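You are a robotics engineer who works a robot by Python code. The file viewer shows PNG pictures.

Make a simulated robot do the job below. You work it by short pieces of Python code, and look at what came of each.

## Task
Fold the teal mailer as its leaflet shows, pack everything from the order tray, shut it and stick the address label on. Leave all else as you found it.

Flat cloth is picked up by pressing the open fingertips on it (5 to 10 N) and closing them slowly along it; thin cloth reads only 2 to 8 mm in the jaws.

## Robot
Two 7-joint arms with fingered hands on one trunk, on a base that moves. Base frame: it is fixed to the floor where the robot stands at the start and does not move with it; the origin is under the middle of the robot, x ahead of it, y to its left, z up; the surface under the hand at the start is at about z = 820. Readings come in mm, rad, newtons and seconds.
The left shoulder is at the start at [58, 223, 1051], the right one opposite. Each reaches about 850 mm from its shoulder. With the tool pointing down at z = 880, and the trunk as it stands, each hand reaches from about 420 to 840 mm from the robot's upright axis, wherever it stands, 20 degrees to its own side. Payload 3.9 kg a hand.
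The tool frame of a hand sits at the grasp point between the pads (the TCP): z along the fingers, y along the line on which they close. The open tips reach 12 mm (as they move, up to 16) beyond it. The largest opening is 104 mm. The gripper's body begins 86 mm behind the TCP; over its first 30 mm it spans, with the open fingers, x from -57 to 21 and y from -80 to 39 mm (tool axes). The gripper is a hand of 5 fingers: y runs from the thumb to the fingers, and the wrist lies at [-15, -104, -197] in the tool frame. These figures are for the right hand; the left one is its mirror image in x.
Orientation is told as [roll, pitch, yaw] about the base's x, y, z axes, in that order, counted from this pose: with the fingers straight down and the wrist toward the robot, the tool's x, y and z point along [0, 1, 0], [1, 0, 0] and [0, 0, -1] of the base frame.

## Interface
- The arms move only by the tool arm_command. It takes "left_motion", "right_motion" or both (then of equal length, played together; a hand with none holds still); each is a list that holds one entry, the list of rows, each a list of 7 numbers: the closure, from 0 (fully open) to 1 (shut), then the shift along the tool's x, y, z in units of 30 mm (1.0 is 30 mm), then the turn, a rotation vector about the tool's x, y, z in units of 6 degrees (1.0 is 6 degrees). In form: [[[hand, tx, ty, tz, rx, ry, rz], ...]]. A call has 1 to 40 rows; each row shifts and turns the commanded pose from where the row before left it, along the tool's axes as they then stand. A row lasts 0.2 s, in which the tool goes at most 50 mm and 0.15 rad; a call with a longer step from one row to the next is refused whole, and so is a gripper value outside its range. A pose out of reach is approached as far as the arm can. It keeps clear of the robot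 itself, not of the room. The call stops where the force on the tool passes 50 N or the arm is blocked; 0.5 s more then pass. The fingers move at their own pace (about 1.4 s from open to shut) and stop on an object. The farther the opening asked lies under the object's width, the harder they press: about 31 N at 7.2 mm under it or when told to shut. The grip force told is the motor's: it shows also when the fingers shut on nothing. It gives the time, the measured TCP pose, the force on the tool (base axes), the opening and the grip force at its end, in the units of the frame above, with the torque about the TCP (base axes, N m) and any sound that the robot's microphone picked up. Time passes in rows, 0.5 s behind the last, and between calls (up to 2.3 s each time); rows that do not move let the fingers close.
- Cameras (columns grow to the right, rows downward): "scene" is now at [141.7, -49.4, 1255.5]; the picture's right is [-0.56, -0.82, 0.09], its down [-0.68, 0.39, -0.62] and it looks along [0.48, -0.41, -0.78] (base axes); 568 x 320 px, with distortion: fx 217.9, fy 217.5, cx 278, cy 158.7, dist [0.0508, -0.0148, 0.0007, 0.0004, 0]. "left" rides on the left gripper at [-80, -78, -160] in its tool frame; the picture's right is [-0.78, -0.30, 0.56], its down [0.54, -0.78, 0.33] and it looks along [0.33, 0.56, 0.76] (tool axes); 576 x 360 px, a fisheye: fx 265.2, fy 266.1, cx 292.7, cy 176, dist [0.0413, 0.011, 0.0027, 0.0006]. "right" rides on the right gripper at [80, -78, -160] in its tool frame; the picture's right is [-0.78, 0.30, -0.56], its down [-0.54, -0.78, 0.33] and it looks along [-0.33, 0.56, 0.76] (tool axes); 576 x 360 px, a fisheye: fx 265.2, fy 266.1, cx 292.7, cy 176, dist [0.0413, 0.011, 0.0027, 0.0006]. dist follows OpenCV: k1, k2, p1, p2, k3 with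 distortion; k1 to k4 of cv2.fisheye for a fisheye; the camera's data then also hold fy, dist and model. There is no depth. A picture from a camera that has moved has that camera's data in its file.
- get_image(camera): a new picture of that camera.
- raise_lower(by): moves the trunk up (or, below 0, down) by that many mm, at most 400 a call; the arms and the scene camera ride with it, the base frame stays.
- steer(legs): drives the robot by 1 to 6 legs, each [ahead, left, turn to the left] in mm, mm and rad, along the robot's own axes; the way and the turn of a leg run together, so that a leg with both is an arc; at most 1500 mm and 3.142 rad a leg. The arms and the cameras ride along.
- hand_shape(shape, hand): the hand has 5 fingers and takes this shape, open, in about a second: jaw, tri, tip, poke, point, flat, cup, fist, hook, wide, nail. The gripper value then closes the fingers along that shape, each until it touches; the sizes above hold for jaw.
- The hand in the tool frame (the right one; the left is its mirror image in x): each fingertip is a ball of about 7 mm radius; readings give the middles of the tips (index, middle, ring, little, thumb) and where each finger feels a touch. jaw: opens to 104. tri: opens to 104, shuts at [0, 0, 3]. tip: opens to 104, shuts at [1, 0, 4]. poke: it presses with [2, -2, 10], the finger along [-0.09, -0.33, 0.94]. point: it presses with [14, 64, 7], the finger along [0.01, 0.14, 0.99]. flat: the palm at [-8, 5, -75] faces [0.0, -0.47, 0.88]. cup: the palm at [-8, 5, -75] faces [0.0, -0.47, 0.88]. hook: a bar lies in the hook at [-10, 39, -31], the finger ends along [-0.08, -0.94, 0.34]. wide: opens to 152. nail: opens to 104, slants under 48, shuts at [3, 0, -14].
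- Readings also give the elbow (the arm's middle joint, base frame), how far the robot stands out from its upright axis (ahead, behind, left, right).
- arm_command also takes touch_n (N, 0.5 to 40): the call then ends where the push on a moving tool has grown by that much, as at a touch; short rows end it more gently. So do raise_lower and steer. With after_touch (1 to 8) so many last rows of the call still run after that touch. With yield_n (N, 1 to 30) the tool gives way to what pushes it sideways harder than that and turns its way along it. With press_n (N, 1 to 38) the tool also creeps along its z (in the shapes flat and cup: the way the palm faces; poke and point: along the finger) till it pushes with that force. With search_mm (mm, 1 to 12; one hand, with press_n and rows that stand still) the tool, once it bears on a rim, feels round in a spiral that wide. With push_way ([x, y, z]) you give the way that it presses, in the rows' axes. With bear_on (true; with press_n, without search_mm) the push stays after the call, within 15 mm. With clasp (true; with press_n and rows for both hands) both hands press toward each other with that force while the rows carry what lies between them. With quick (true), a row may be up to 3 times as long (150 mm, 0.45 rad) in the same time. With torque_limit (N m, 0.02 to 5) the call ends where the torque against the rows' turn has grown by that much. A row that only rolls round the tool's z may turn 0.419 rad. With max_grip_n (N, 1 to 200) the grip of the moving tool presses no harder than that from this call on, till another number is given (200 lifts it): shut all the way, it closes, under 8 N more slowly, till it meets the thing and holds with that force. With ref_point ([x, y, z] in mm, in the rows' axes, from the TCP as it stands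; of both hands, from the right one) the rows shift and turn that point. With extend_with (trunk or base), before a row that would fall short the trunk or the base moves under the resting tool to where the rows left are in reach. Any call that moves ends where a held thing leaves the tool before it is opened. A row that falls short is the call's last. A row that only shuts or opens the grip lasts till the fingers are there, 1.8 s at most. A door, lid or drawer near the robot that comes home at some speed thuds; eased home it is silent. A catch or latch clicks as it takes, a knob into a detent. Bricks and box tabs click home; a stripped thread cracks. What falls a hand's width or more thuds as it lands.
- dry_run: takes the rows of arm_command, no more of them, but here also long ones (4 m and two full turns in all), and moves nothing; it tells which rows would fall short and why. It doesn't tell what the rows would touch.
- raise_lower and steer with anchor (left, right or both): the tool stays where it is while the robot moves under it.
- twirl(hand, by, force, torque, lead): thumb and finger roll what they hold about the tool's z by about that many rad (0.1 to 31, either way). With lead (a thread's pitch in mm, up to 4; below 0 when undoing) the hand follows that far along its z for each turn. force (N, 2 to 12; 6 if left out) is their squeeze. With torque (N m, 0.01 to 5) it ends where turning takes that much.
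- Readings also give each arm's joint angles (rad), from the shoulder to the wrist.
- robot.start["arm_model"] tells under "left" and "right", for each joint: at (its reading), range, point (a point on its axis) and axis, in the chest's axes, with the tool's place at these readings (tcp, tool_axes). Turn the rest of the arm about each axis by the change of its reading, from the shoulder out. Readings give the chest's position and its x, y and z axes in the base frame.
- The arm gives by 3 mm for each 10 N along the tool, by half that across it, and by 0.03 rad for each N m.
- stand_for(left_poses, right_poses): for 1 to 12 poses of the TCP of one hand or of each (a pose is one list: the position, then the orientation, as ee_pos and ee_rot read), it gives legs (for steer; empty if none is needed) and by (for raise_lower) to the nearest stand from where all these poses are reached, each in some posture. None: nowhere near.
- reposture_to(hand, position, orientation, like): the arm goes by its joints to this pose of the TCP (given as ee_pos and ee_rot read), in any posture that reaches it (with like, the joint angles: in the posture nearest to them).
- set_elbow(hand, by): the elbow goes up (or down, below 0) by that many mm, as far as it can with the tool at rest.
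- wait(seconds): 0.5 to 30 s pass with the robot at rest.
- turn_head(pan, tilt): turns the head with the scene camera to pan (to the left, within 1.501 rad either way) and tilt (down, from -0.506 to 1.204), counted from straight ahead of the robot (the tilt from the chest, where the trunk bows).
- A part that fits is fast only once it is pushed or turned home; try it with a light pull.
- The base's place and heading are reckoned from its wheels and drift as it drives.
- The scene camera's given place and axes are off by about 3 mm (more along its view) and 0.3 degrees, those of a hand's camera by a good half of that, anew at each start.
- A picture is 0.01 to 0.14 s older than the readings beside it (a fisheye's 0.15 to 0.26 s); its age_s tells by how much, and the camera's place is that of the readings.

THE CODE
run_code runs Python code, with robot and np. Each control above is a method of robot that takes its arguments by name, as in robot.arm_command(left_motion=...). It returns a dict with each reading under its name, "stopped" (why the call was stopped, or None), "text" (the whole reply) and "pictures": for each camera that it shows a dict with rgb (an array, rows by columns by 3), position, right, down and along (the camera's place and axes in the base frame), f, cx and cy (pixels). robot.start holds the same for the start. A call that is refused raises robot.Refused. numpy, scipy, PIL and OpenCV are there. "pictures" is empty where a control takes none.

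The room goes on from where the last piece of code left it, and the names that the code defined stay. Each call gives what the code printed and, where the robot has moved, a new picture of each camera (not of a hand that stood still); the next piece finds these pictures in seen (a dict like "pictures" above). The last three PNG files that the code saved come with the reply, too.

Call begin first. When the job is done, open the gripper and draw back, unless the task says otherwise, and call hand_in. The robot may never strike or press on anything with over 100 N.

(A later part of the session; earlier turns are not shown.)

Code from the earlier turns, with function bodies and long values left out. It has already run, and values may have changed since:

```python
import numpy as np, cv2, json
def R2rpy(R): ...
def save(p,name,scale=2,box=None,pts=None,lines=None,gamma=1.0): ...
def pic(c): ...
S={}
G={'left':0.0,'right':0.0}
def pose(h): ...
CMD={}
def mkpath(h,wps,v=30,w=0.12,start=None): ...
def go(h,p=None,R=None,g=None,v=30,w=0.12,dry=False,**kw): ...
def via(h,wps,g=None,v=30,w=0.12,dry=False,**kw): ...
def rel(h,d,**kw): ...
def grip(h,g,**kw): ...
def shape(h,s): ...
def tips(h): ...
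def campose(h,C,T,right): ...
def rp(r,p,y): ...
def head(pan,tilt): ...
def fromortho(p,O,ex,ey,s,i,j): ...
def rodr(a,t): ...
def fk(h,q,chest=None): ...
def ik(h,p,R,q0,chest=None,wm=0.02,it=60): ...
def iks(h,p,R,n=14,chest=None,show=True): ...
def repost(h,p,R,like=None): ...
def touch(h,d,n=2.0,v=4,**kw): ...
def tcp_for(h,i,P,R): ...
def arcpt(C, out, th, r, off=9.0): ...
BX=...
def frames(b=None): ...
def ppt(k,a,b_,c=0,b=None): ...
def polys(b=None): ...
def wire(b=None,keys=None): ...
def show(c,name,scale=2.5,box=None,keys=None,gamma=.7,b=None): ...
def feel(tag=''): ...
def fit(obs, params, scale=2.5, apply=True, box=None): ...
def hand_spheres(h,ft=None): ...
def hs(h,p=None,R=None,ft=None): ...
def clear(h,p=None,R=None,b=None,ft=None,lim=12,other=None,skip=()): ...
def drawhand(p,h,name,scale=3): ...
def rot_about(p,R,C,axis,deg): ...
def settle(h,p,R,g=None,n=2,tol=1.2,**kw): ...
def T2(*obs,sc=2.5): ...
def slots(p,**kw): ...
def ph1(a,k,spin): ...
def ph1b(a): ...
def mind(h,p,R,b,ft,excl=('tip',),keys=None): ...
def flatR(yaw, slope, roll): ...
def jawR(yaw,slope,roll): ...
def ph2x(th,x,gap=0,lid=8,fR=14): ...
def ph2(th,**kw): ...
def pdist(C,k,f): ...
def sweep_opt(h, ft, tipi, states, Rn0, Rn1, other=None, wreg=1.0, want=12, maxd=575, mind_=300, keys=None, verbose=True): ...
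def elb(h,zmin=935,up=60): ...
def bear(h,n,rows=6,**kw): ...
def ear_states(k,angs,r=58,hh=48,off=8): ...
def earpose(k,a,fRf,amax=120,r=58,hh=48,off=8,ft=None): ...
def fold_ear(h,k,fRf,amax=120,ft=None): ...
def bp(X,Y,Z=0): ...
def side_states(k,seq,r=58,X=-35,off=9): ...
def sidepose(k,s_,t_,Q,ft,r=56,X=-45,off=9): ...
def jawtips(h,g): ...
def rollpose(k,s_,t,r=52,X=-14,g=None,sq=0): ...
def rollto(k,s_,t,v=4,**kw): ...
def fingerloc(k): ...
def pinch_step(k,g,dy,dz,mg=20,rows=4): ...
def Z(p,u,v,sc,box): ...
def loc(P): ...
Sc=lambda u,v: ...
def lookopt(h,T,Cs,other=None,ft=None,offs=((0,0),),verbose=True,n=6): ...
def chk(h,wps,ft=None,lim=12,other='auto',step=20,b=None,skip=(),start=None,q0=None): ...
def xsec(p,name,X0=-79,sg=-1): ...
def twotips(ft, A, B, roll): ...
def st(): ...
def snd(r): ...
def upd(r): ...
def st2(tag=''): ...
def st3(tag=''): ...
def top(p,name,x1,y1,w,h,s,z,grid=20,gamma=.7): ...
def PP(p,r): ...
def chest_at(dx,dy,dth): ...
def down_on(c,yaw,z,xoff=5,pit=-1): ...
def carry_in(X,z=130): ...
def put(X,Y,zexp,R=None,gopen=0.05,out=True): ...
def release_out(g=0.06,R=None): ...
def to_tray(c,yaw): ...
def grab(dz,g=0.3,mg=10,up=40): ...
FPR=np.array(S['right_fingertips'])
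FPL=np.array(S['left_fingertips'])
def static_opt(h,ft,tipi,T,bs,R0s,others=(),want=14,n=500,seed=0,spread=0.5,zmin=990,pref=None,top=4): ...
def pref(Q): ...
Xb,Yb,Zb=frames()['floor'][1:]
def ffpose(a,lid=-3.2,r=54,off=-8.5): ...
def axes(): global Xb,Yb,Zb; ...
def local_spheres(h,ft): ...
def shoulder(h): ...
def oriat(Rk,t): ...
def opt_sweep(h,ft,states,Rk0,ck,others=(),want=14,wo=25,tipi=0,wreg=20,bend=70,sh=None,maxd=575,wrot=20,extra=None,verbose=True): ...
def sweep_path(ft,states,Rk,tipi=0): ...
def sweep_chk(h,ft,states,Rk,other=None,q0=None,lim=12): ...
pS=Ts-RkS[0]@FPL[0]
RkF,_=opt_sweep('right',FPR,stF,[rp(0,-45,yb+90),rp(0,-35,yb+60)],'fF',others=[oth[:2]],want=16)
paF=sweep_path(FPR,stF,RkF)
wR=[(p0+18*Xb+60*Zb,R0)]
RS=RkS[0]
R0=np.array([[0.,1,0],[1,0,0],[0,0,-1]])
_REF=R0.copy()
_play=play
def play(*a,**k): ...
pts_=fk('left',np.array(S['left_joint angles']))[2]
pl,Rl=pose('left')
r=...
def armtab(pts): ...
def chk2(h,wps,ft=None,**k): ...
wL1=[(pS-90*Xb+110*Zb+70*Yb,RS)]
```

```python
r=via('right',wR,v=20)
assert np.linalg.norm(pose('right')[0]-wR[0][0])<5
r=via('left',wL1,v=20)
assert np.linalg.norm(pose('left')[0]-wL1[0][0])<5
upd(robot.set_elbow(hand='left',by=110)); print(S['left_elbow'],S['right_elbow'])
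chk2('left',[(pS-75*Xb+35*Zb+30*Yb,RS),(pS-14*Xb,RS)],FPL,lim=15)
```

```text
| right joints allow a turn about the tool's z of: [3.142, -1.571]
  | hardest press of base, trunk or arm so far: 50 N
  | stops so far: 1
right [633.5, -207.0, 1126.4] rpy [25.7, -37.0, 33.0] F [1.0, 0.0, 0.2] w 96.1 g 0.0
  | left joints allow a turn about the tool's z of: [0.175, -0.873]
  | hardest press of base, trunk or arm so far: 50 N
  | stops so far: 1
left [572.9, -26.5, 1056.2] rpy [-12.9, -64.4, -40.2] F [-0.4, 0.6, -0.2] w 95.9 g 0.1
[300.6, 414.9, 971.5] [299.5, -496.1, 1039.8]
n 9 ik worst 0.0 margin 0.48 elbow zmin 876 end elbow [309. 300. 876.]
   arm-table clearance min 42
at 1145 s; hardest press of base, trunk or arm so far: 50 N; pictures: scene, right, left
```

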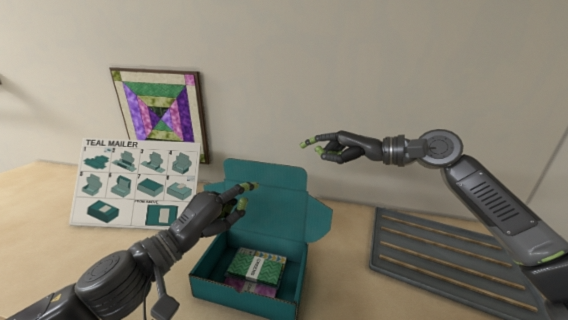

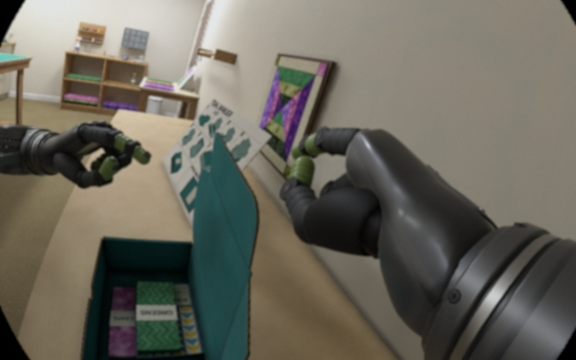

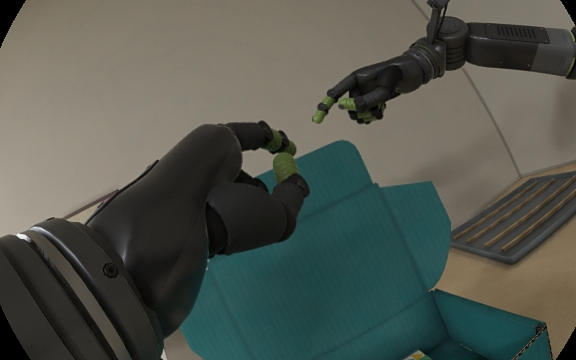

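```python
r=via('left',[(pS-75*Xb+35*Zb+30*Yb,RS),(pS-14*Xb,RS)],v=15)
print(S['left_elbow'], armtab(fk('left',np.array(S['left_joint angles']))[2]))
r=go('right',paF[0][0]+14*Xb,paF[0][1],v=12)
print(loc(tips('left')[0]),loc(tips('right')[0]))
show('right','r.png',2); show('left','l.png',2)
```

```text
| left joints allow a turn about the tool's z of: [4.887, -1.396]
  | hardest press of base, trunk or arm so far: 50 N
  | stops so far: 1
left [614.8, -120.3, 947.7] rpy [-12.1, -64.2, -41.1] F [-0.8, 0.2, 0.8] w 95.9 g 0.0
[309.6, 302.0, 877.2] 44.65219468409312
  | right joints allow a turn about the tool's z of: [3.491, -1.745]
  | hardest press of base, trunk or arm so far: 50 N
  | stops so far: 1
right [630.7, -205.3, 1067.1] rpy [25.7, -37.0, 33.0] F [0.5, -0.4, -1.2] w 96.1 g 0.1
[ 60.1 -84.8 183. ] [105.2 -91.5 287.5]
at 1150 s; hardest press of base, trunk or arm so far: 50 N; pictures: scene, right, left, r.png, l.png
```

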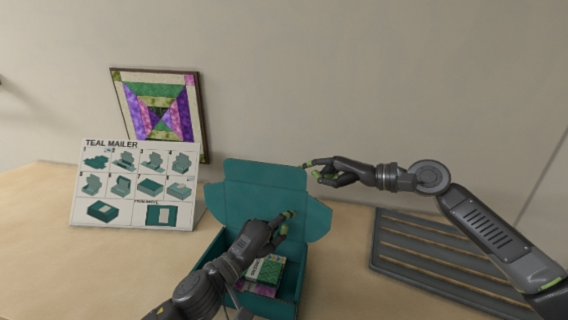

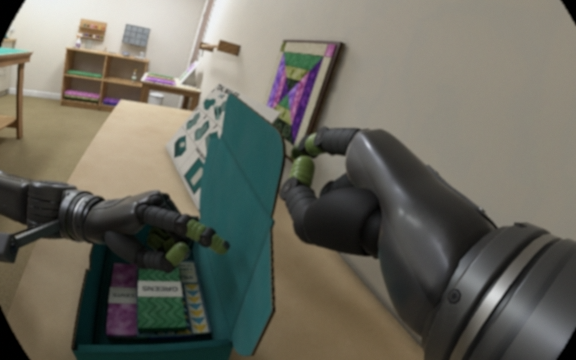

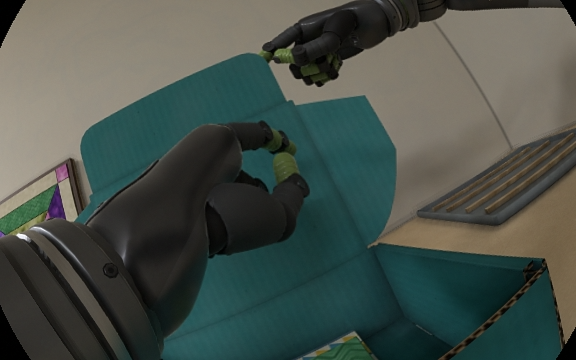

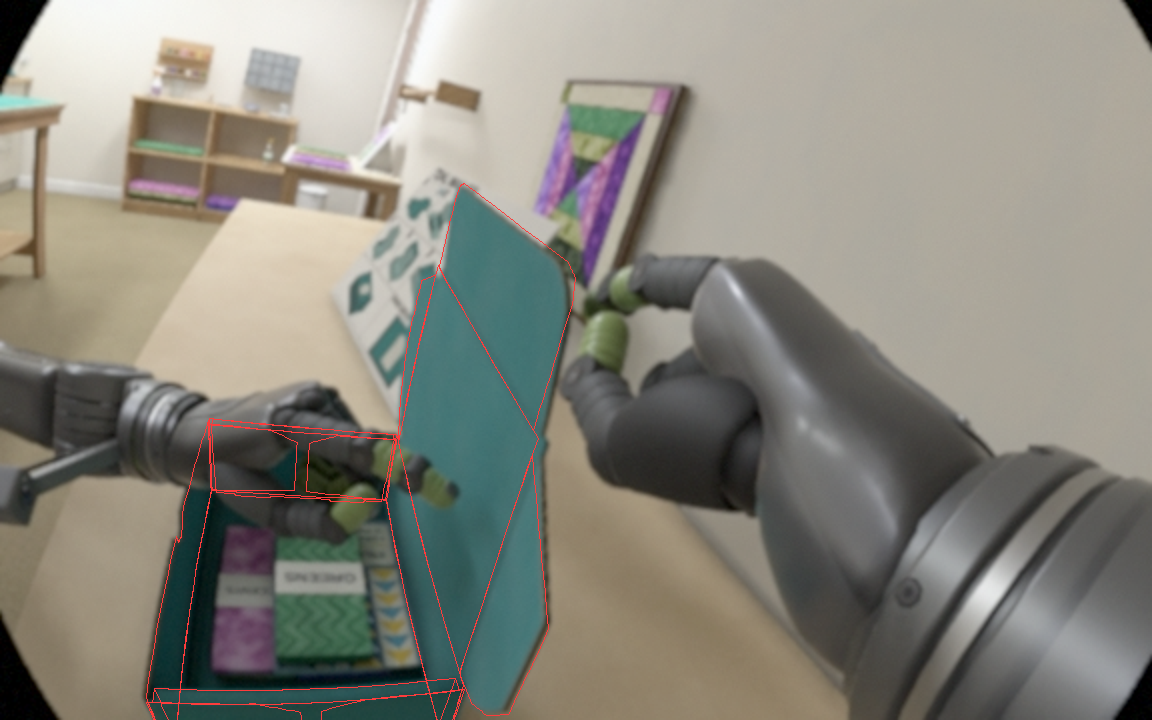

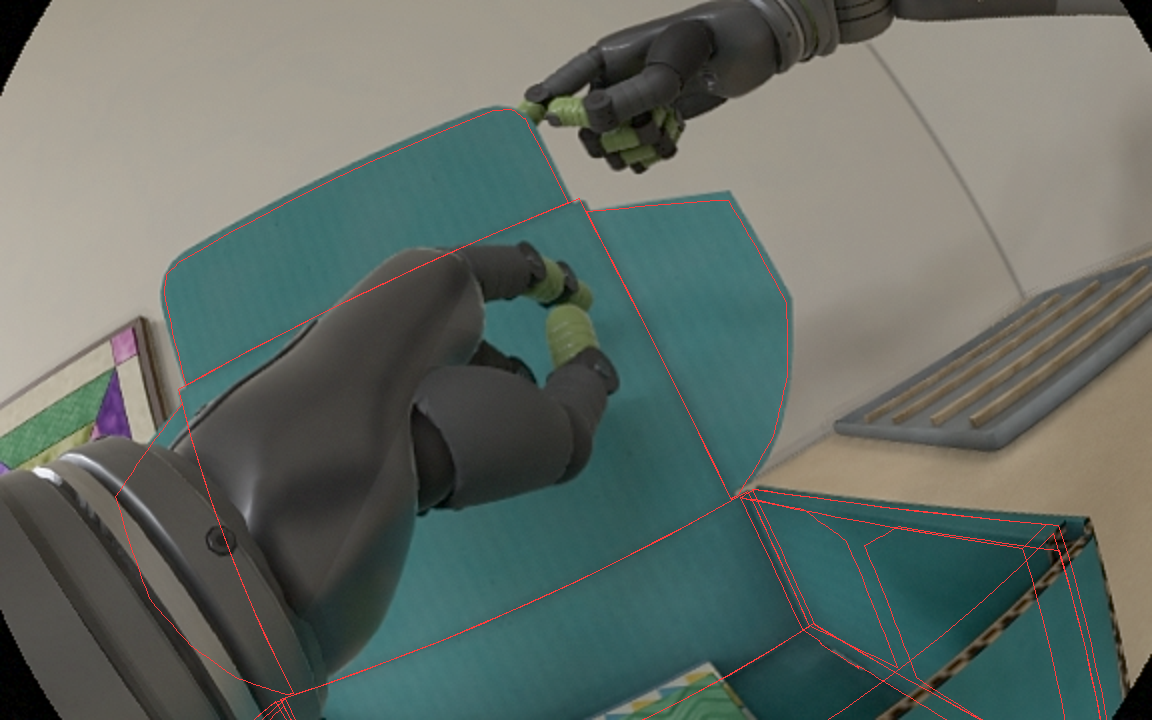

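```python
r=go('left',pS+1*Xb+3*Zb,RS,v=6,quiet=True)
def ffp(a,r=48,Y=-87,lid=0):
    b=dict(BX,fF=a,lid=lid); R=oriat(RkF,np.clip(a/115,0,1)); return ppt('fF',r,Y,-8.3,b)-R@FPR[0],R
for a in (0,25,45):
    r=via('right',[ffp(a-10),ffp(a)],v=5,quiet=True); feel(a); print(loc(tips('left')[0]),loc(tips('right')[0]))
show('right','r.png',2,b=dict(BX,fF=45,lid=0)); show('left','l.png',2,b=dict(BX,fF=45,lid=0))
```

```text
0 L [0.05, 0.13, 0.07] [] R [0.1, 0.19, -0.05] []
[ 74.9 -86.8 183.3] [ 90.3 -89.  287.7]
25 L [-2.23, 1.1, -1.25] [0] R [1.66, -0.77, -0.23] [0]
[ 73.3 -87.1 183.8] [ 72.8 -86.3 286. ]
45 L [-2.73, 1.48, -1.78] [0] R [2.64, -0.89, 1.41] [0]
[ 73.2 -87.4 183.3] [ 53.5 -87.5 278.9]
at 1157 s; hardest press of base, trunk or arm so far: 50 N; pictures: scene, right, left, r.png, l.png
```

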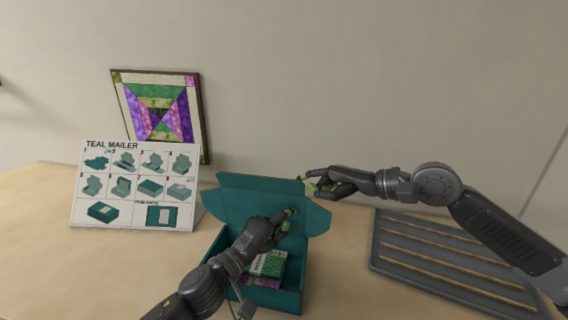

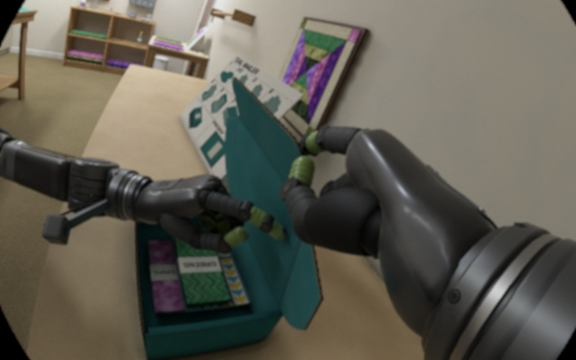

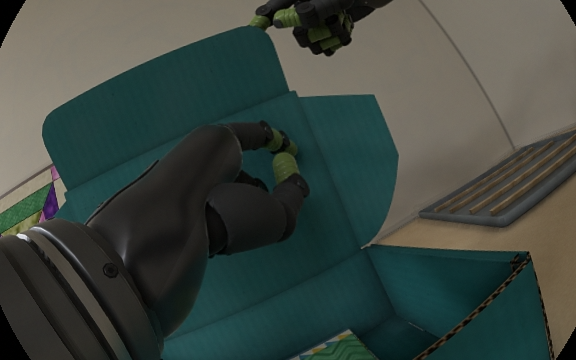

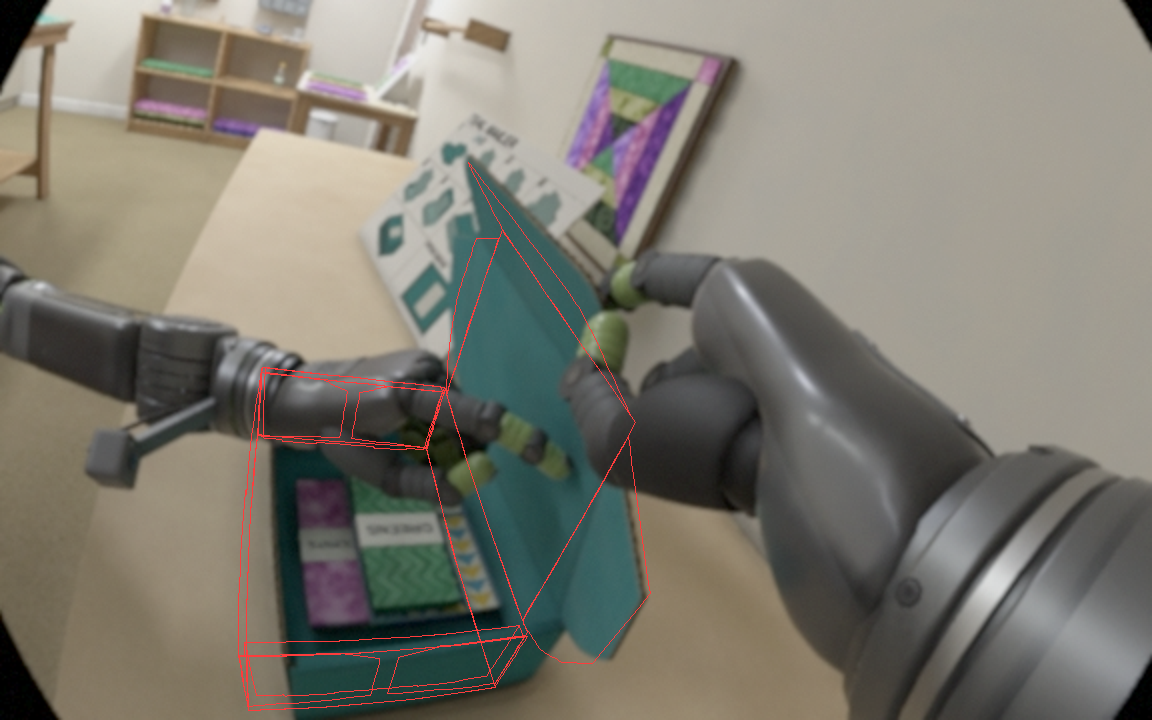

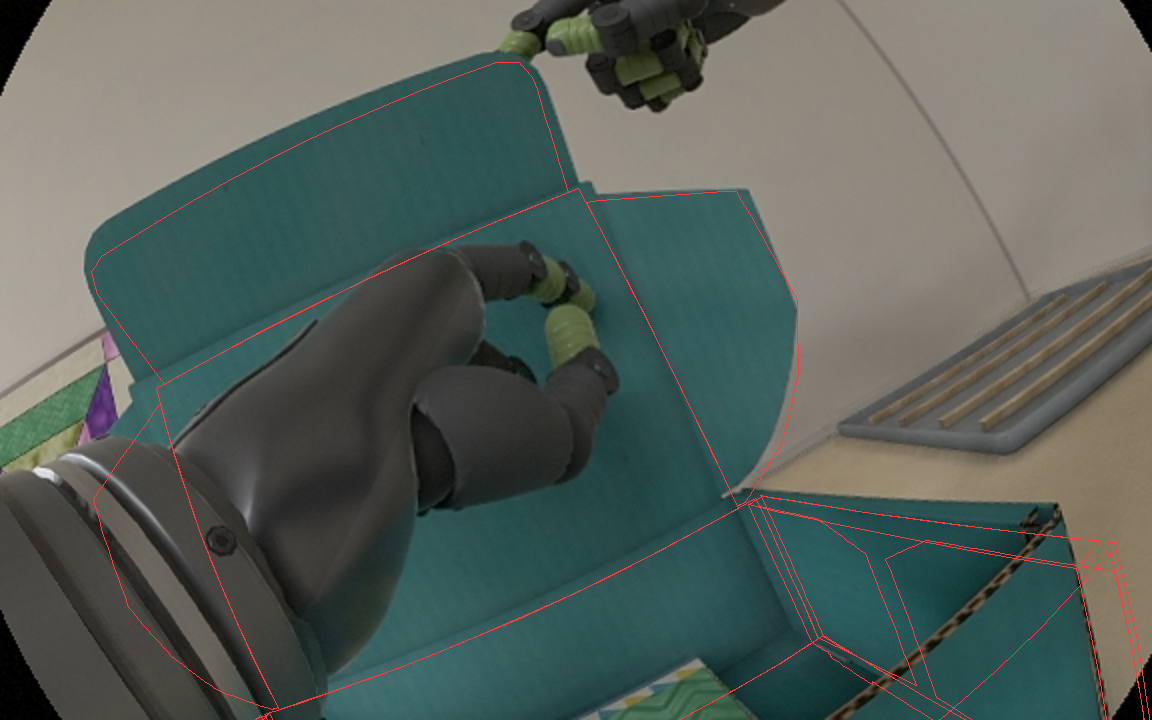

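```python
PL_,PR_=seen['left'],seen['right']
obs=[(PL_,'lid',(162,-114.5),[(592,182)]),(PL_,'lid',(162,114.5),[(130,388)]),(PL_,'fR',(66,128),[(748,189)]),(PL_,'lid',(0,-114.5),[(722,497)]),(PL_,'F',(76,-123.5),[(1056,508)]),
(PL_,'fF',((67,-96),(67,96)),[(200,163),(300,118),(420,73)]),(PL_,'F',((76,-123.5),(76,-11)),[(900,660),(980,592)]),
(PR_,'F',(76,-123.5),[(290,662)]),(PR_,'fR',(66,128),[(646,597)]),(PR_,'fR',(66,70),[(611,659)]),(PR_,'fF',(66,100),[(467,160)]),(PR_,'F',((76,123.5),(76,-123.5)),[(273,480),(278,560)])]
fit(obs,['x','y','yaw','lid','fF','fR'],scale=2); axes()
show(PR_,'r.png',2); show(PL_,'l.png',2)
print(loc(tips('left')[0]),loc(tips('right')[0]))
def inpanel(P,k,b=None):
    o_,a_,b_,n_=frames(b or BX)[k]; d=P-o_; return np.array([d@a_,d@b_,d@n_]).round(1)
print(inpanel(tips('left')[0],'lid'),inpanel(tips('right')[0],'fF'))
```

```text
{'x': 612.5, 'y': -55.6, 'yaw': -20.0, 'lid': 11.1, 'fF': 18.9, 'fR': 9.1} res px [-1.7, -1.1, -0.1, -1.6, -0.8, 3.7, 1.9, 3.2, -3.1, 2.3, 2.9, 1.9, 1.1, -1.3, -2.2, -5.7, 3.8, 0.5, 4.4, -0.2, 3.7, -3.3, -4.9, -3.2, -4.2]
[ 55.  -84.8 183.3] [ 35.5 -83.9 278.9]
[110.6 -84.8   6.4] [ 46.  -83.9  -8.1]
at 1157 s; hardest press of base, trunk or arm so far: 50 N; pictures: r.png, l.png
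```

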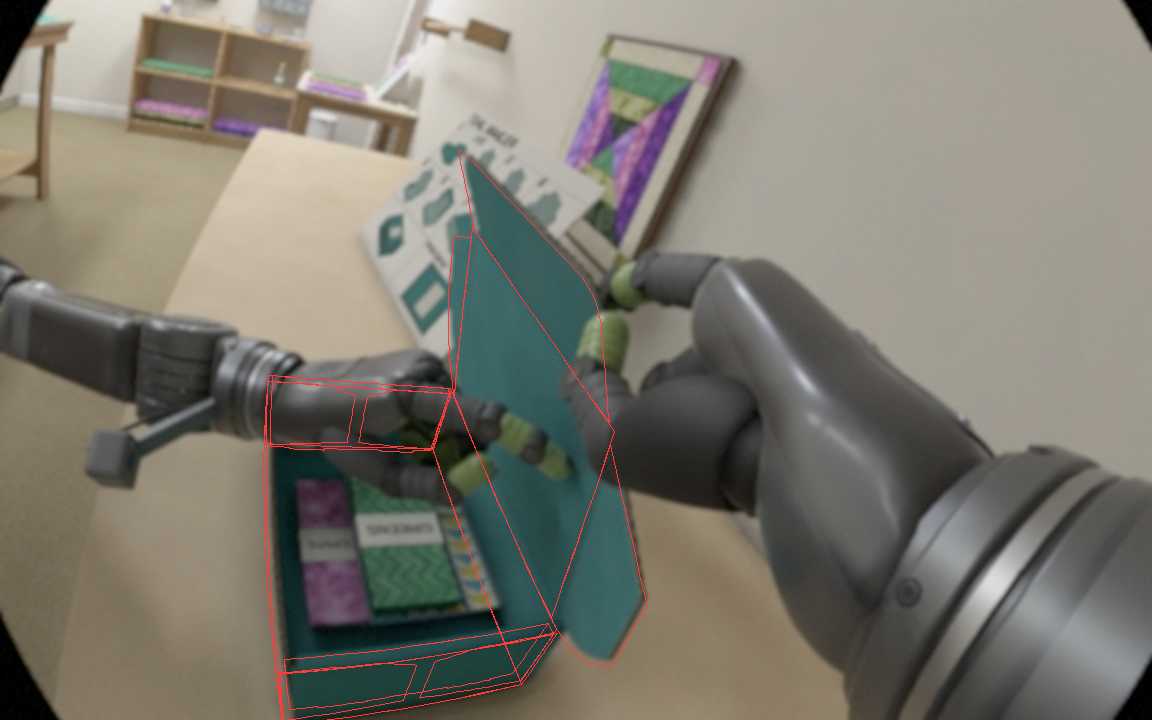

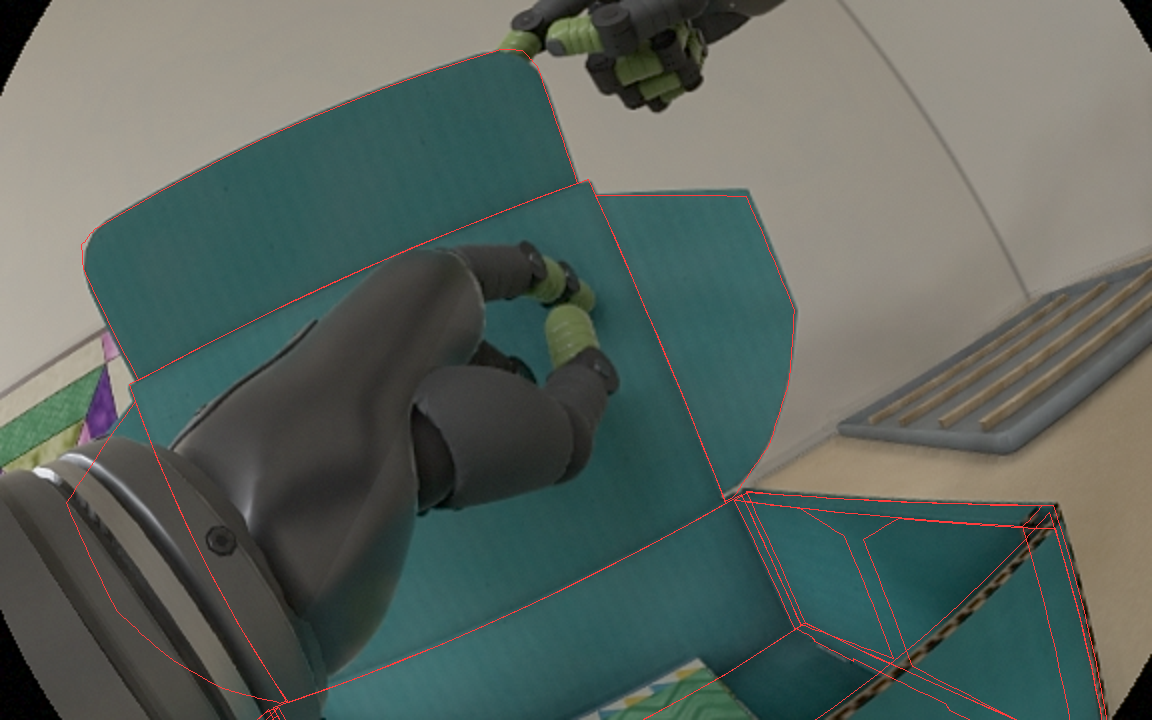

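```python
pr,Rq=pose('right')
r=via('right',[(pr+22*Xb+8*Zb,Rq),(pr+55*Xb+20*Zb,Rq)],v=6,quiet=True); feel('r')
pl,Rl=pose('left')
r=go('left',pl-50*Xb+30*Zb+20*Yb,Rl,v=12,quiet=True); feel('l')
pr,Rq=pose('right')
r=go('right',pr+40*Zb-70*Yb,Rq,v=15,quiet=True)
PN={c:pic(c) for c in ('left','right')}
show(PN['right'],'r.png',2,b=dict(BX,fF=0,lid=0)); show(PN['left'],'l.png',2,b=dict(BX,fF=0,lid=0))
```

```text
r L [0.13, -0.11, -0.29] [] R [-0.2, -0.01, 0.01] []
l L [0.15, 0.03, 0.03] [] R [0.42, -0.12, 0.21] []
at 1164 s; hardest press of base, trunk or arm so far: 50 N; pictures: scene, right, left, r.png, l.png
```

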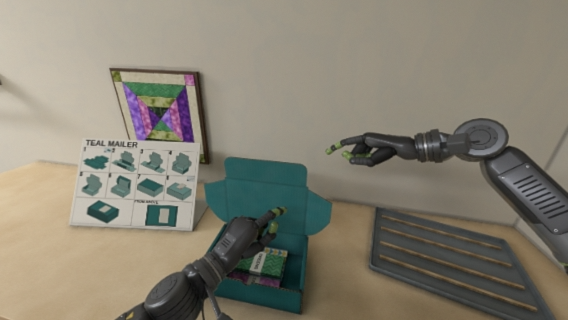

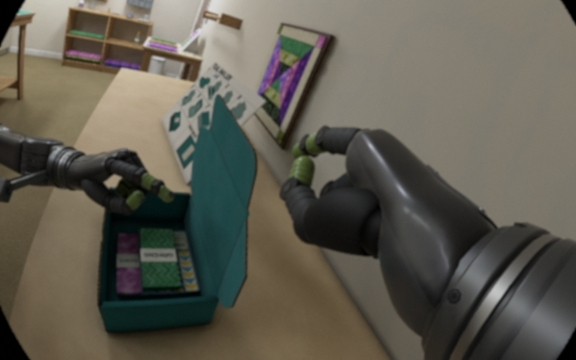

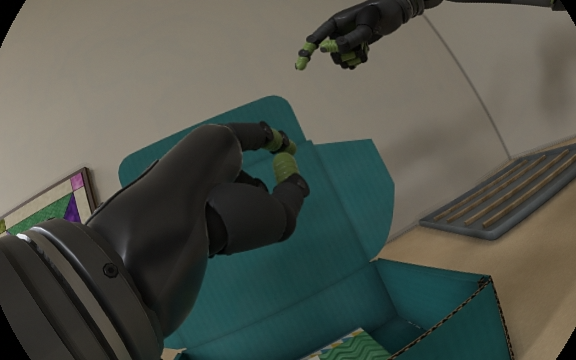

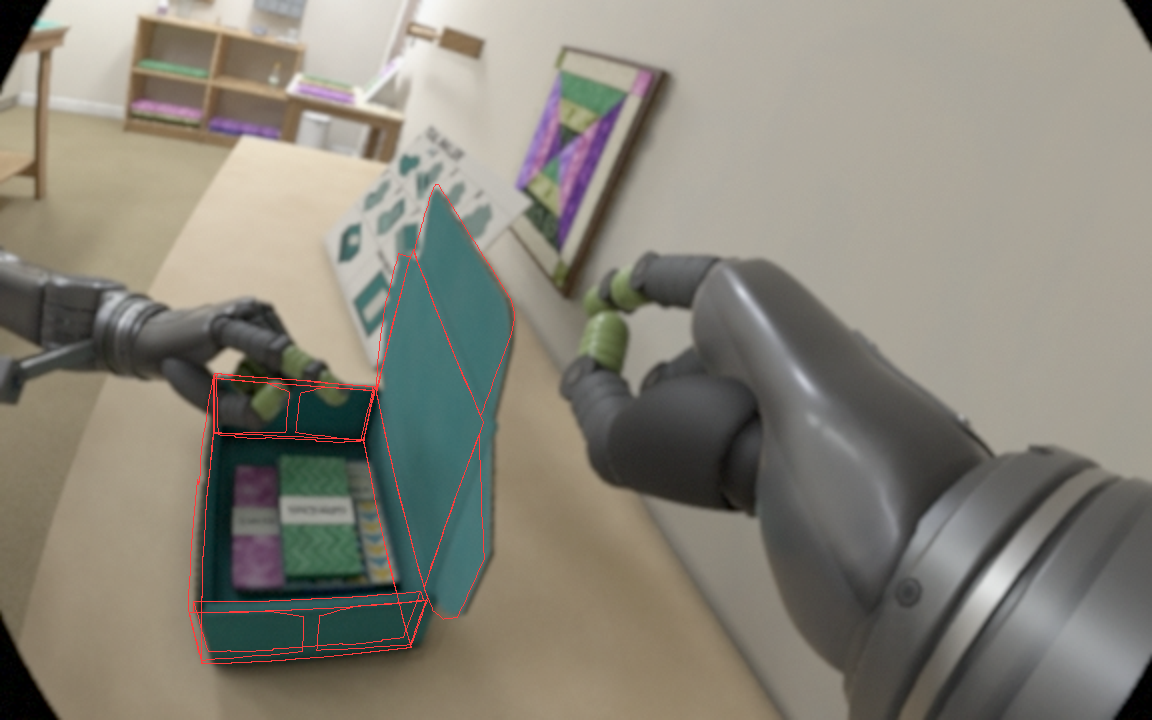

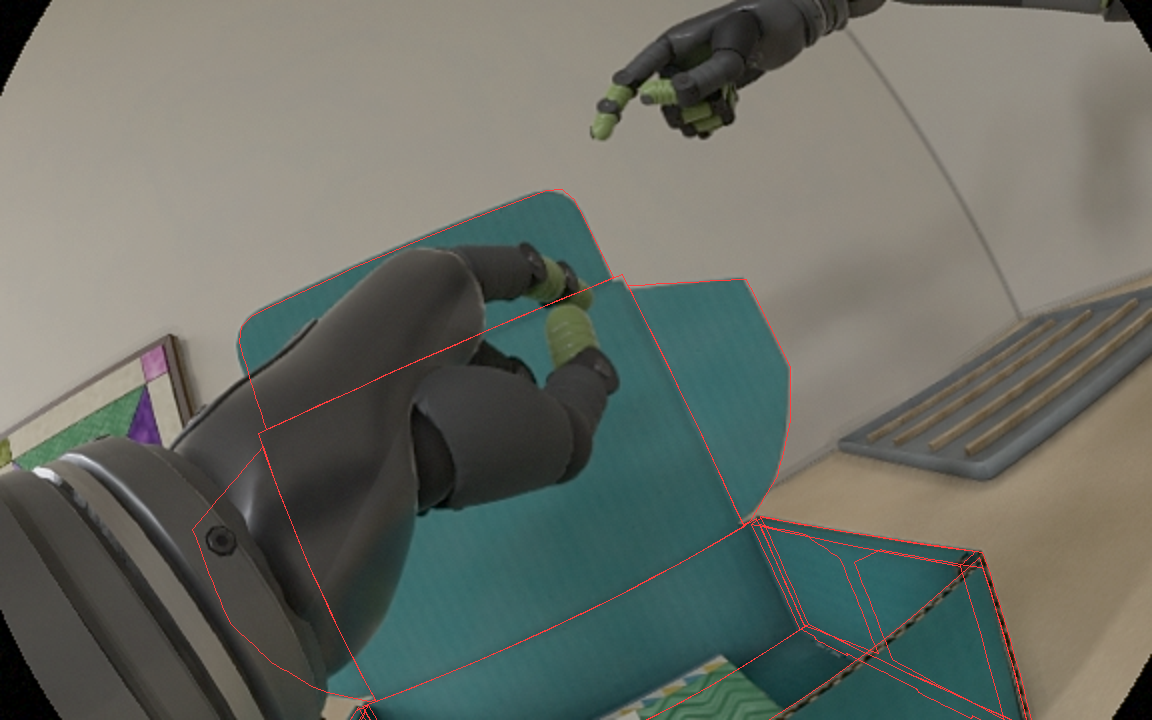

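```python
BX.update(lid=-0.5,fF=1); axes(); yb=BX['yaw']
def pinchF(a,lid=0,r=52,Y=-5,dz=0,lag=0,b=None):
    b=dict(b or BX,fF=a,lid=lid); R=rp(0,-(a+lid)+lag,b['yaw'])
    return ppt('fF',r,Y,0,b)-R@np.array([0,0,3.5])-np.array([0,0,dz]),R
JL=jawtips('left',0.6); print(JL)
q_=np.array(S['left_joint angles'])
pp,Rp_=pinchF(10,lid=-2)
wL=[(pose('left')[0]-40*Xb+120*Zb,pose('left')[1]),(pp-60*Xb+50*Zb,rp(0,-35,yb)),(pp+42*Zb,Rp_)]
chk2('left',wL,JL,lim=20)
for p_,R_ in mkpath('left',wL,v=20,w=0.15): q_,e_,mg_,pts_=ik('left',p_,R_,q_,it=25)
for a,l in ((10,-2),(25,-4),(45,-6),(65,-7),(85,-6),(105,-5),(115,-5)):
    p_,R_=pinchF(a,l); q_,e_,mg_,pts_=ik('left',p_,R_,q_,it=60)
    print(a,p_.round(),'ik %.0f mg %.2f'%(e_,mg_),pts_[3].round(),'tab %.0f'%armtab(pts_),q_.round(1),clear('left',p_,R_,dict(BX,fF=a,lid=l),jawtips('left',0.95),20,hs('right',ft=FPR),('fF',)))
```

```text
[[ -5.8  26.7   3.5]
 [ 11.2  27.7   4.3]
 [ 27.5  28.2   0.1]
 [ 43.   29.2 -14. ]
 [ -0.6 -27.2   2.5]]
n 17 ik worst 0.0 margin 0.41 elbow zmin 913 end elbow [ 397.  189. 1214.]
   arm-table clearance min 96
10 [ 686.  -88. 1114.] ik 0 mg 0.48 [ 403.  205. 1197.] tab 328 [ 2.   0.1 -1.4  1.1  1.2 -1.3  0.7] 
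25 [ 680.  -86. 1111.] ik 0 mg 0.62 [ 404.  251. 1179.] tab 318 [ 1.9  0.2 -1.4  1.4  1.  -1.1  0.9] 
45 [ 671.  -82. 1102.] ik 0 mg 0.74 [ 404.  289. 1133.] tab 277 [ 1.8  0.3 -1.4  1.7  0.5 -1.1  1.2] 
65 [ 663.  -79. 1088.] ik 0 mg 0.67 [ 397.  303. 1050.] tab 198 [ 1.5  0.4 -1.4  1.8 -0.1 -1.1  1.4] 
85 [ 653.  -76. 1069.] ik 0 mg 0.72 [366. 295. 951.] tab 105 [ 1.2  0.4 -1.3  1.8 -0.9 -0.9  1.6] 
105 [ 650.  -75. 1049.] ik 0 mg 0.67 [348. 267. 909.] tab 36 [ 1.   0.3 -1.3  1.5 -1.6 -1.   2.2] F:wrist 8 | table:wrist 4
115 [ 653.  -76. 1040.] ik 0 mg 0.60 [357. 244. 915.] tab 4 [ 1.1  0.2 -1.4  1.3 -1.8 -1.2  2.4] floor:wrist 2 | F:wrist -24,cam -21 | eFR:cam 9 | SR:cam 11 | tR:cam 3 | iR:cam 3 | table:wrist -38
at 1164 s; hardest press of base, trunk or arm so far: 50 N; pictures: none, as the robot has not moved
```

```python
SEQ=[(10,-2,0),(25,-5,0),(45,-9,0),(65,-12,0),(85,-14,2),(97,-15,5),(106,-15,10)]
for a,l,lg in SEQ[-3:]:
    p_,R_=pinchF(a,l,lag=lg,dz=3); q_,e_,mg_,pts_=ik('left',p_,R_,q_,it=60)
    print(a,p_.round(),'ik %.0f mg %.2f'%(e_,mg_),pts_[3].round(),'tab %.0f'%armtab(pts_),clear('left',p_,R_,dict(BX,fF=a,lid=l),jawtips('left',0.95),40,hs('right',ft=FPR),('fF',)))
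r=via('left',wL[:1],v=25,quiet=True)
shape('left','jaw')
pp,Rp_=pinchF(6,lid=-1.5)
r=via('left',[wL[1],(pp+42*Zb,Rp_)],g=0.6,v=25)
print(loc(tips('left')[0]),loc(tips('left')[4]),S['left_elbow'])
show('right','r.png',2); show('left','l.png',2)
```

```text
85 [ 676.  -84. 1070.] ik 0 mg 0.69 [372. 277. 952.] tab 112 
97 [ 676.  -84. 1059.] ik 0 mg 0.66 [354. 267. 918.] tab 80 
106 [ 676.  -84. 1051.] ik 0 mg 0.64 [344. 261. 902.] tab 65 
  | left joints allow a turn about the tool's z of: [0.698, -0.698]
  | hardest press of base, trunk or arm so far: 50 N
  | stops so far: 1
left [688.2, -87.3, 1157.1] rpy [-0.1, -4.8, -19.8] F [-0.1, -0.2, -0.3] w 41.5 g 0.1
[110.8  -9.9 333.1] [ 53.7  -4.1 330.7] [396.7, 175.0, 1214.0]
at 1170 s; hardest press of base, trunk or arm so far: 50 N; pictures: scene, left, r.png, l.png
```

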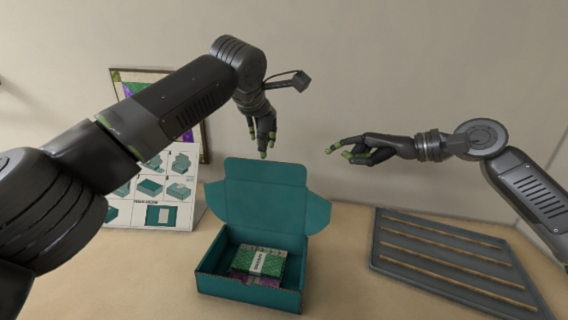

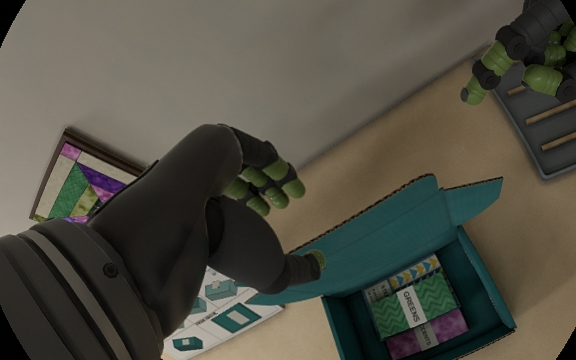

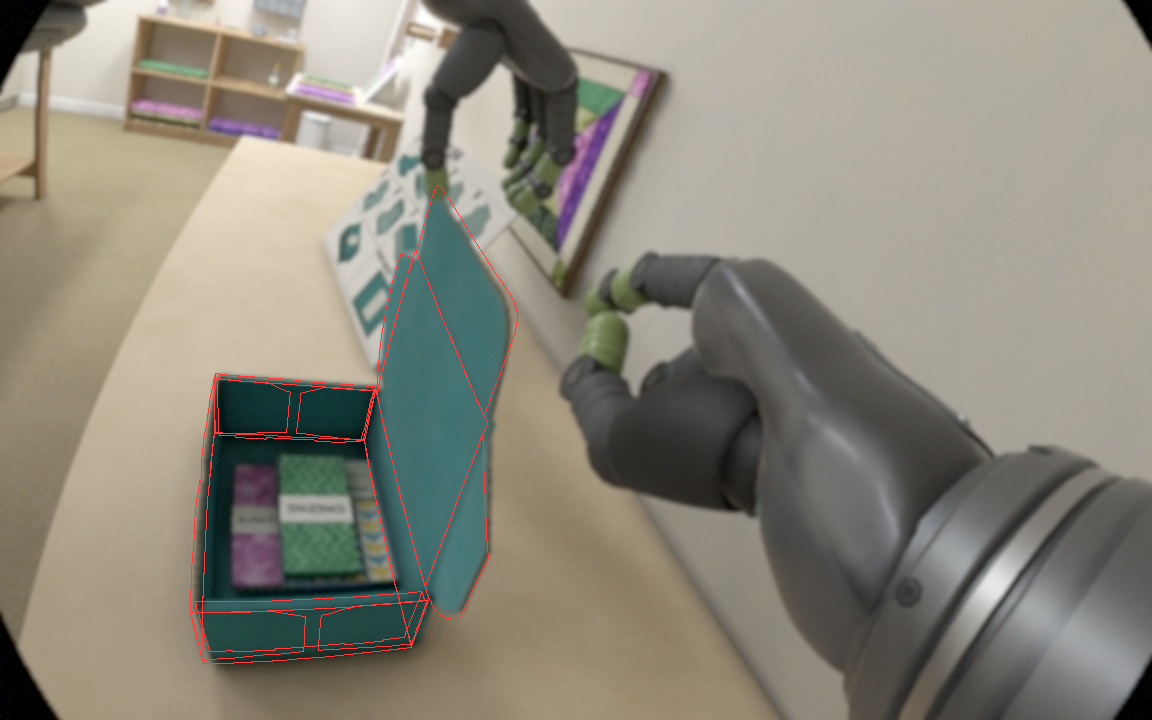

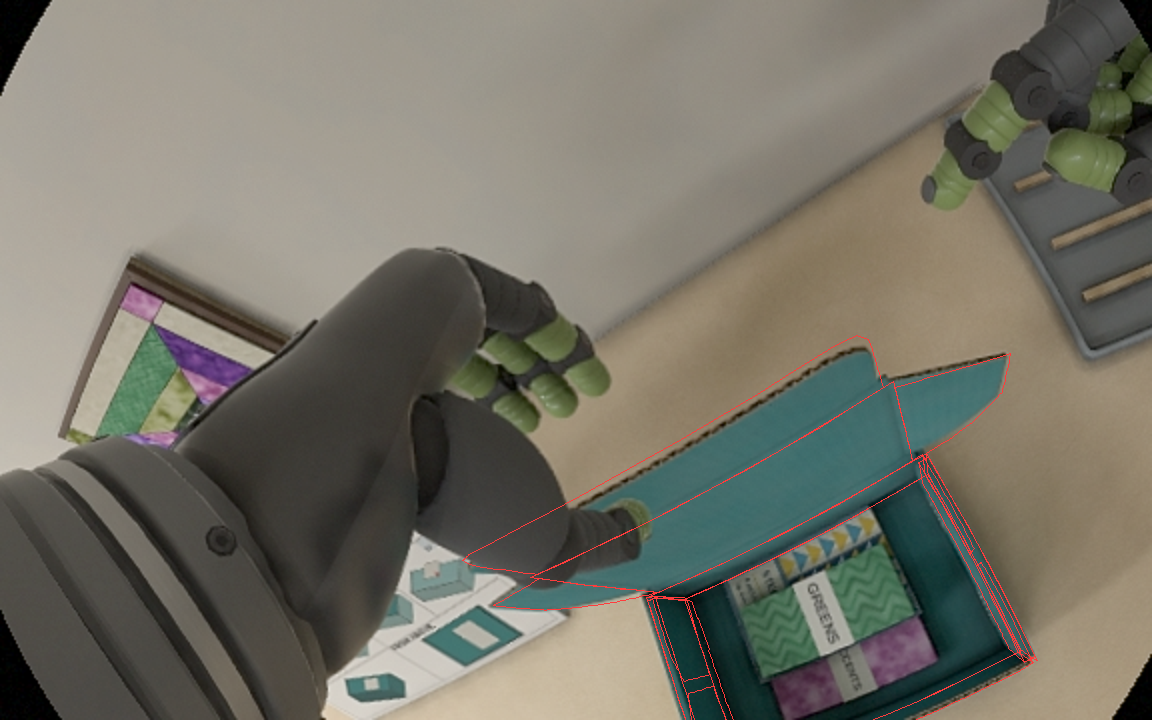

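```python
r=go('left',pp,Rp_,v=10,quiet=True); feel('down')
r=grip('left',1.0,max_grip_n=20); feel('grip'); print(S['left_width'],S['left_grasp_force'],S['left_touch'])
def fb(h):
    f=np.array(S[h+'_mean force'] if S.get(h+'_mean force') is not None else S[h+'_contact_force']); return np.array([f@Xb,f@Yb,f[2]]).round(1)
for a,l,dz in ((15,-2,1),(28,-5,3),(45,-8,4)):
    r=via('left',[pinchF(a,l,dz=dz)],v=5,w=0.06,quiet=True); feel(a); print(fb('left'),S['left_ft_torque'],r['stopped'])
    if r['stopped'] or abs(fb('left')[2])>22: break
show('right','r.png',2,b=dict(BX,fF=a,lid=l))
```

```text
down L [-0.06, 0.32, -0.15] [] R [0.23, -0.05, 0.01] []
  | left_mean force: [0.06, -0.06, 0.17]
  | left_touch: [[-6.8, -0.1, 4.8], [11.1, 0.5, 3.3], [27.2, -0.9, 1.2], [42.9, -2.5, -9.7], [-0.5, -4.0, 2.1]]
  | right_mean force: [-0.05, -0.05, -0.11]
  | left joints allow a turn about the tool's z of: [0.873, -0.873]
  | hardest press of base, trunk or arm so far: 50 N
  | stops so far: 1
left [687.4, -88.9, 1115.6] rpy [0.2, -4.5, -20.5] F [-0.3, -0.4, -0.4] w 0.0 g 19.8
grip L [0.31, 0.32, 0.16] [0, 1, 2, 3, 4] R [-0.29, -0.16, 0.12] []
0.0 20.3 [[-4.8, -0.1, 4.5], [11.2, 0.1, 3.4], [26.4, -1.3, 1.4], [42.3, -2.2, -9.6], [-0.3, -2.6, 1.6]]
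15 L [-0.53, -0.51, 5.13] [0, 1, 2, 3, 4] R [-0.04, 0.02, 0.04] []
[-0.3 -0.7  5.1] [0.14, 0.03, -0.19] None
28 L [-1.09, 0.1, 12.2] [0, 1, 2, 3, 4] R [-0.35, 0.17, -0.02] []
[-1.1 -0.3 12.2] [0.28, 0.01, -0.21] None
45 L [-1.71, -2.41, 9.2] [0, 1, 2, 3, 4] R [0.06, -0.15, 0.28] []
[-0.8 -2.9  9.2] [0.17, -0.12, -0.08] None
at 1179 s; hardest press of base, trunk or arm so far: 50 N; pictures: scene, left, r.png
```

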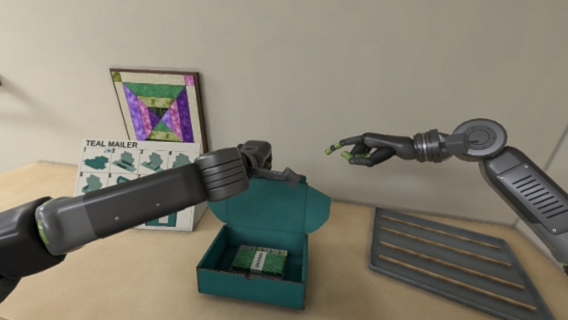

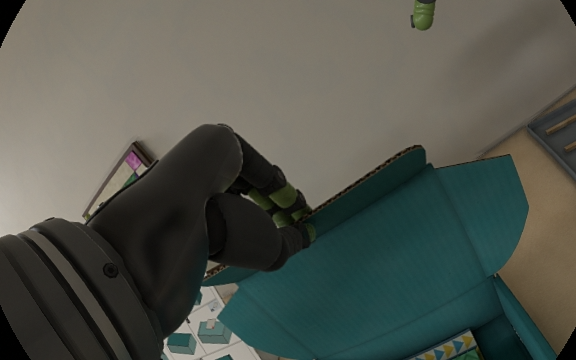

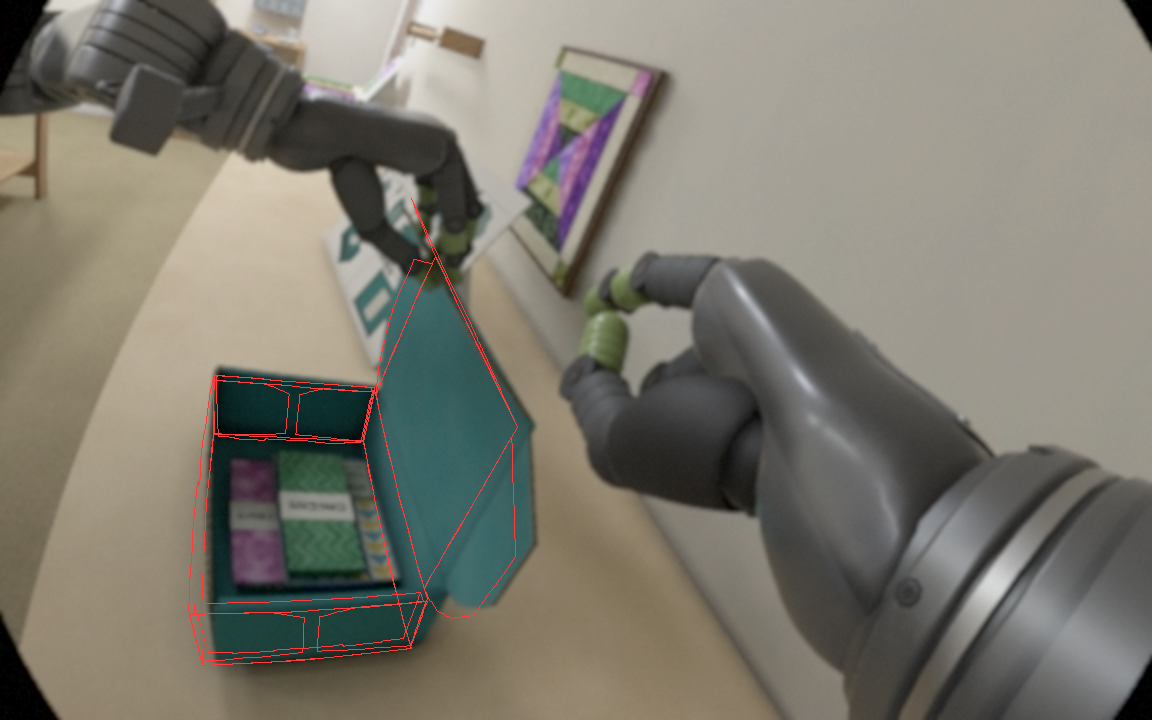

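```python
for a,l,lg,dz in ((65,-12,0,3),(85,-14,2,3),(97,-15,5,3),(106,-15,10,3)):
    r=via('left',[pinchF(a,l,dz=dz,lag=lg,Y=-8)],v=5,w=0.06,quiet=True); feel(a); print(fb('left'),S['left_ft_torque'],r['stopped'],S['left_elbow'],round(armtab(fk('left',np.array(S['left_joint angles']))[2])))
    if r['stopped'] or abs(fb('left')[2])>22: break
show('right','r.png',2,b=dict(BX,fF=a,lid=l))
```

```text
65 L [-1.01, 1.01, 4.76] [0, 1, 2, 3, 4] R [-0.18, 0.06, 0.28] []
[-1.3  0.6  4.8] [0.25, -0.08, 0.0] None [400.2, 300.5, 1086.8] 229
85 L [-0.67, 1.7, 4.04] [0, 1, 2, 3, 4] R [0.08, -0.02, -0.08] []
[-1.2  1.4  4. ] [0.33, -0.11, -0.01] None [393.8, 295.7, 1026.7] 163
97 L [-0.64, 0.12, 3.7] [0, 1, 2, 3, 4] R [0.06, 0.05, -0.04] []
[-0.6 -0.1  3.7] [0.25, -0.12, 0.04] None [391.0, 290.6, 998.9] 127
106 L [-1.56, -1.69, 4.36] [0, 1, 2, 3, 4] R [0.11, 0.13, -0.37] []
[-0.9 -2.1  4.4] [0.21, -0.12, 0.02] None [387.3, 289.6, 988.9] 109
at 1186 s; hardest press of base, trunk or arm so far: 50 N; pictures: scene, left, r.png
```

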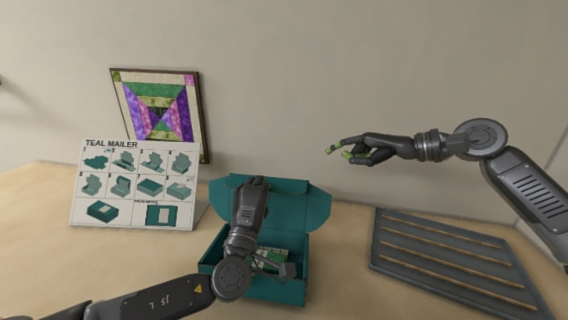

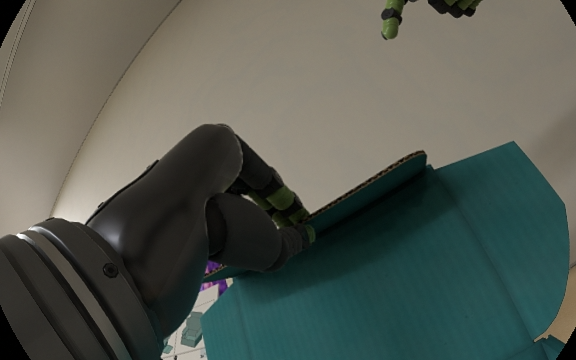

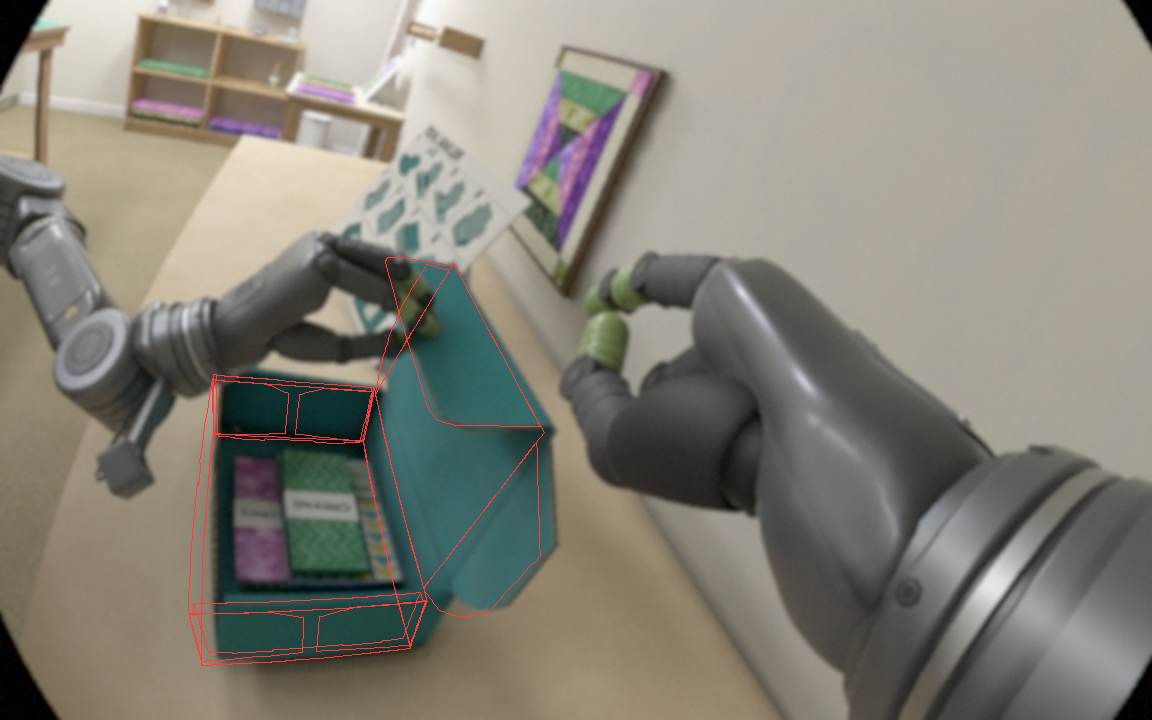

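```python
PR_=pic('right'); PL_=pic('left')
save(PR_,'r.png',4,box=(90,110,300,345),gamma=0.7); save(PL_,'l.png',2.5,gamma=0.7)
```

```text
at 1186 s; hardest press of base, trunk or arm so far: 50 N; pictures: r.png, l.png
```

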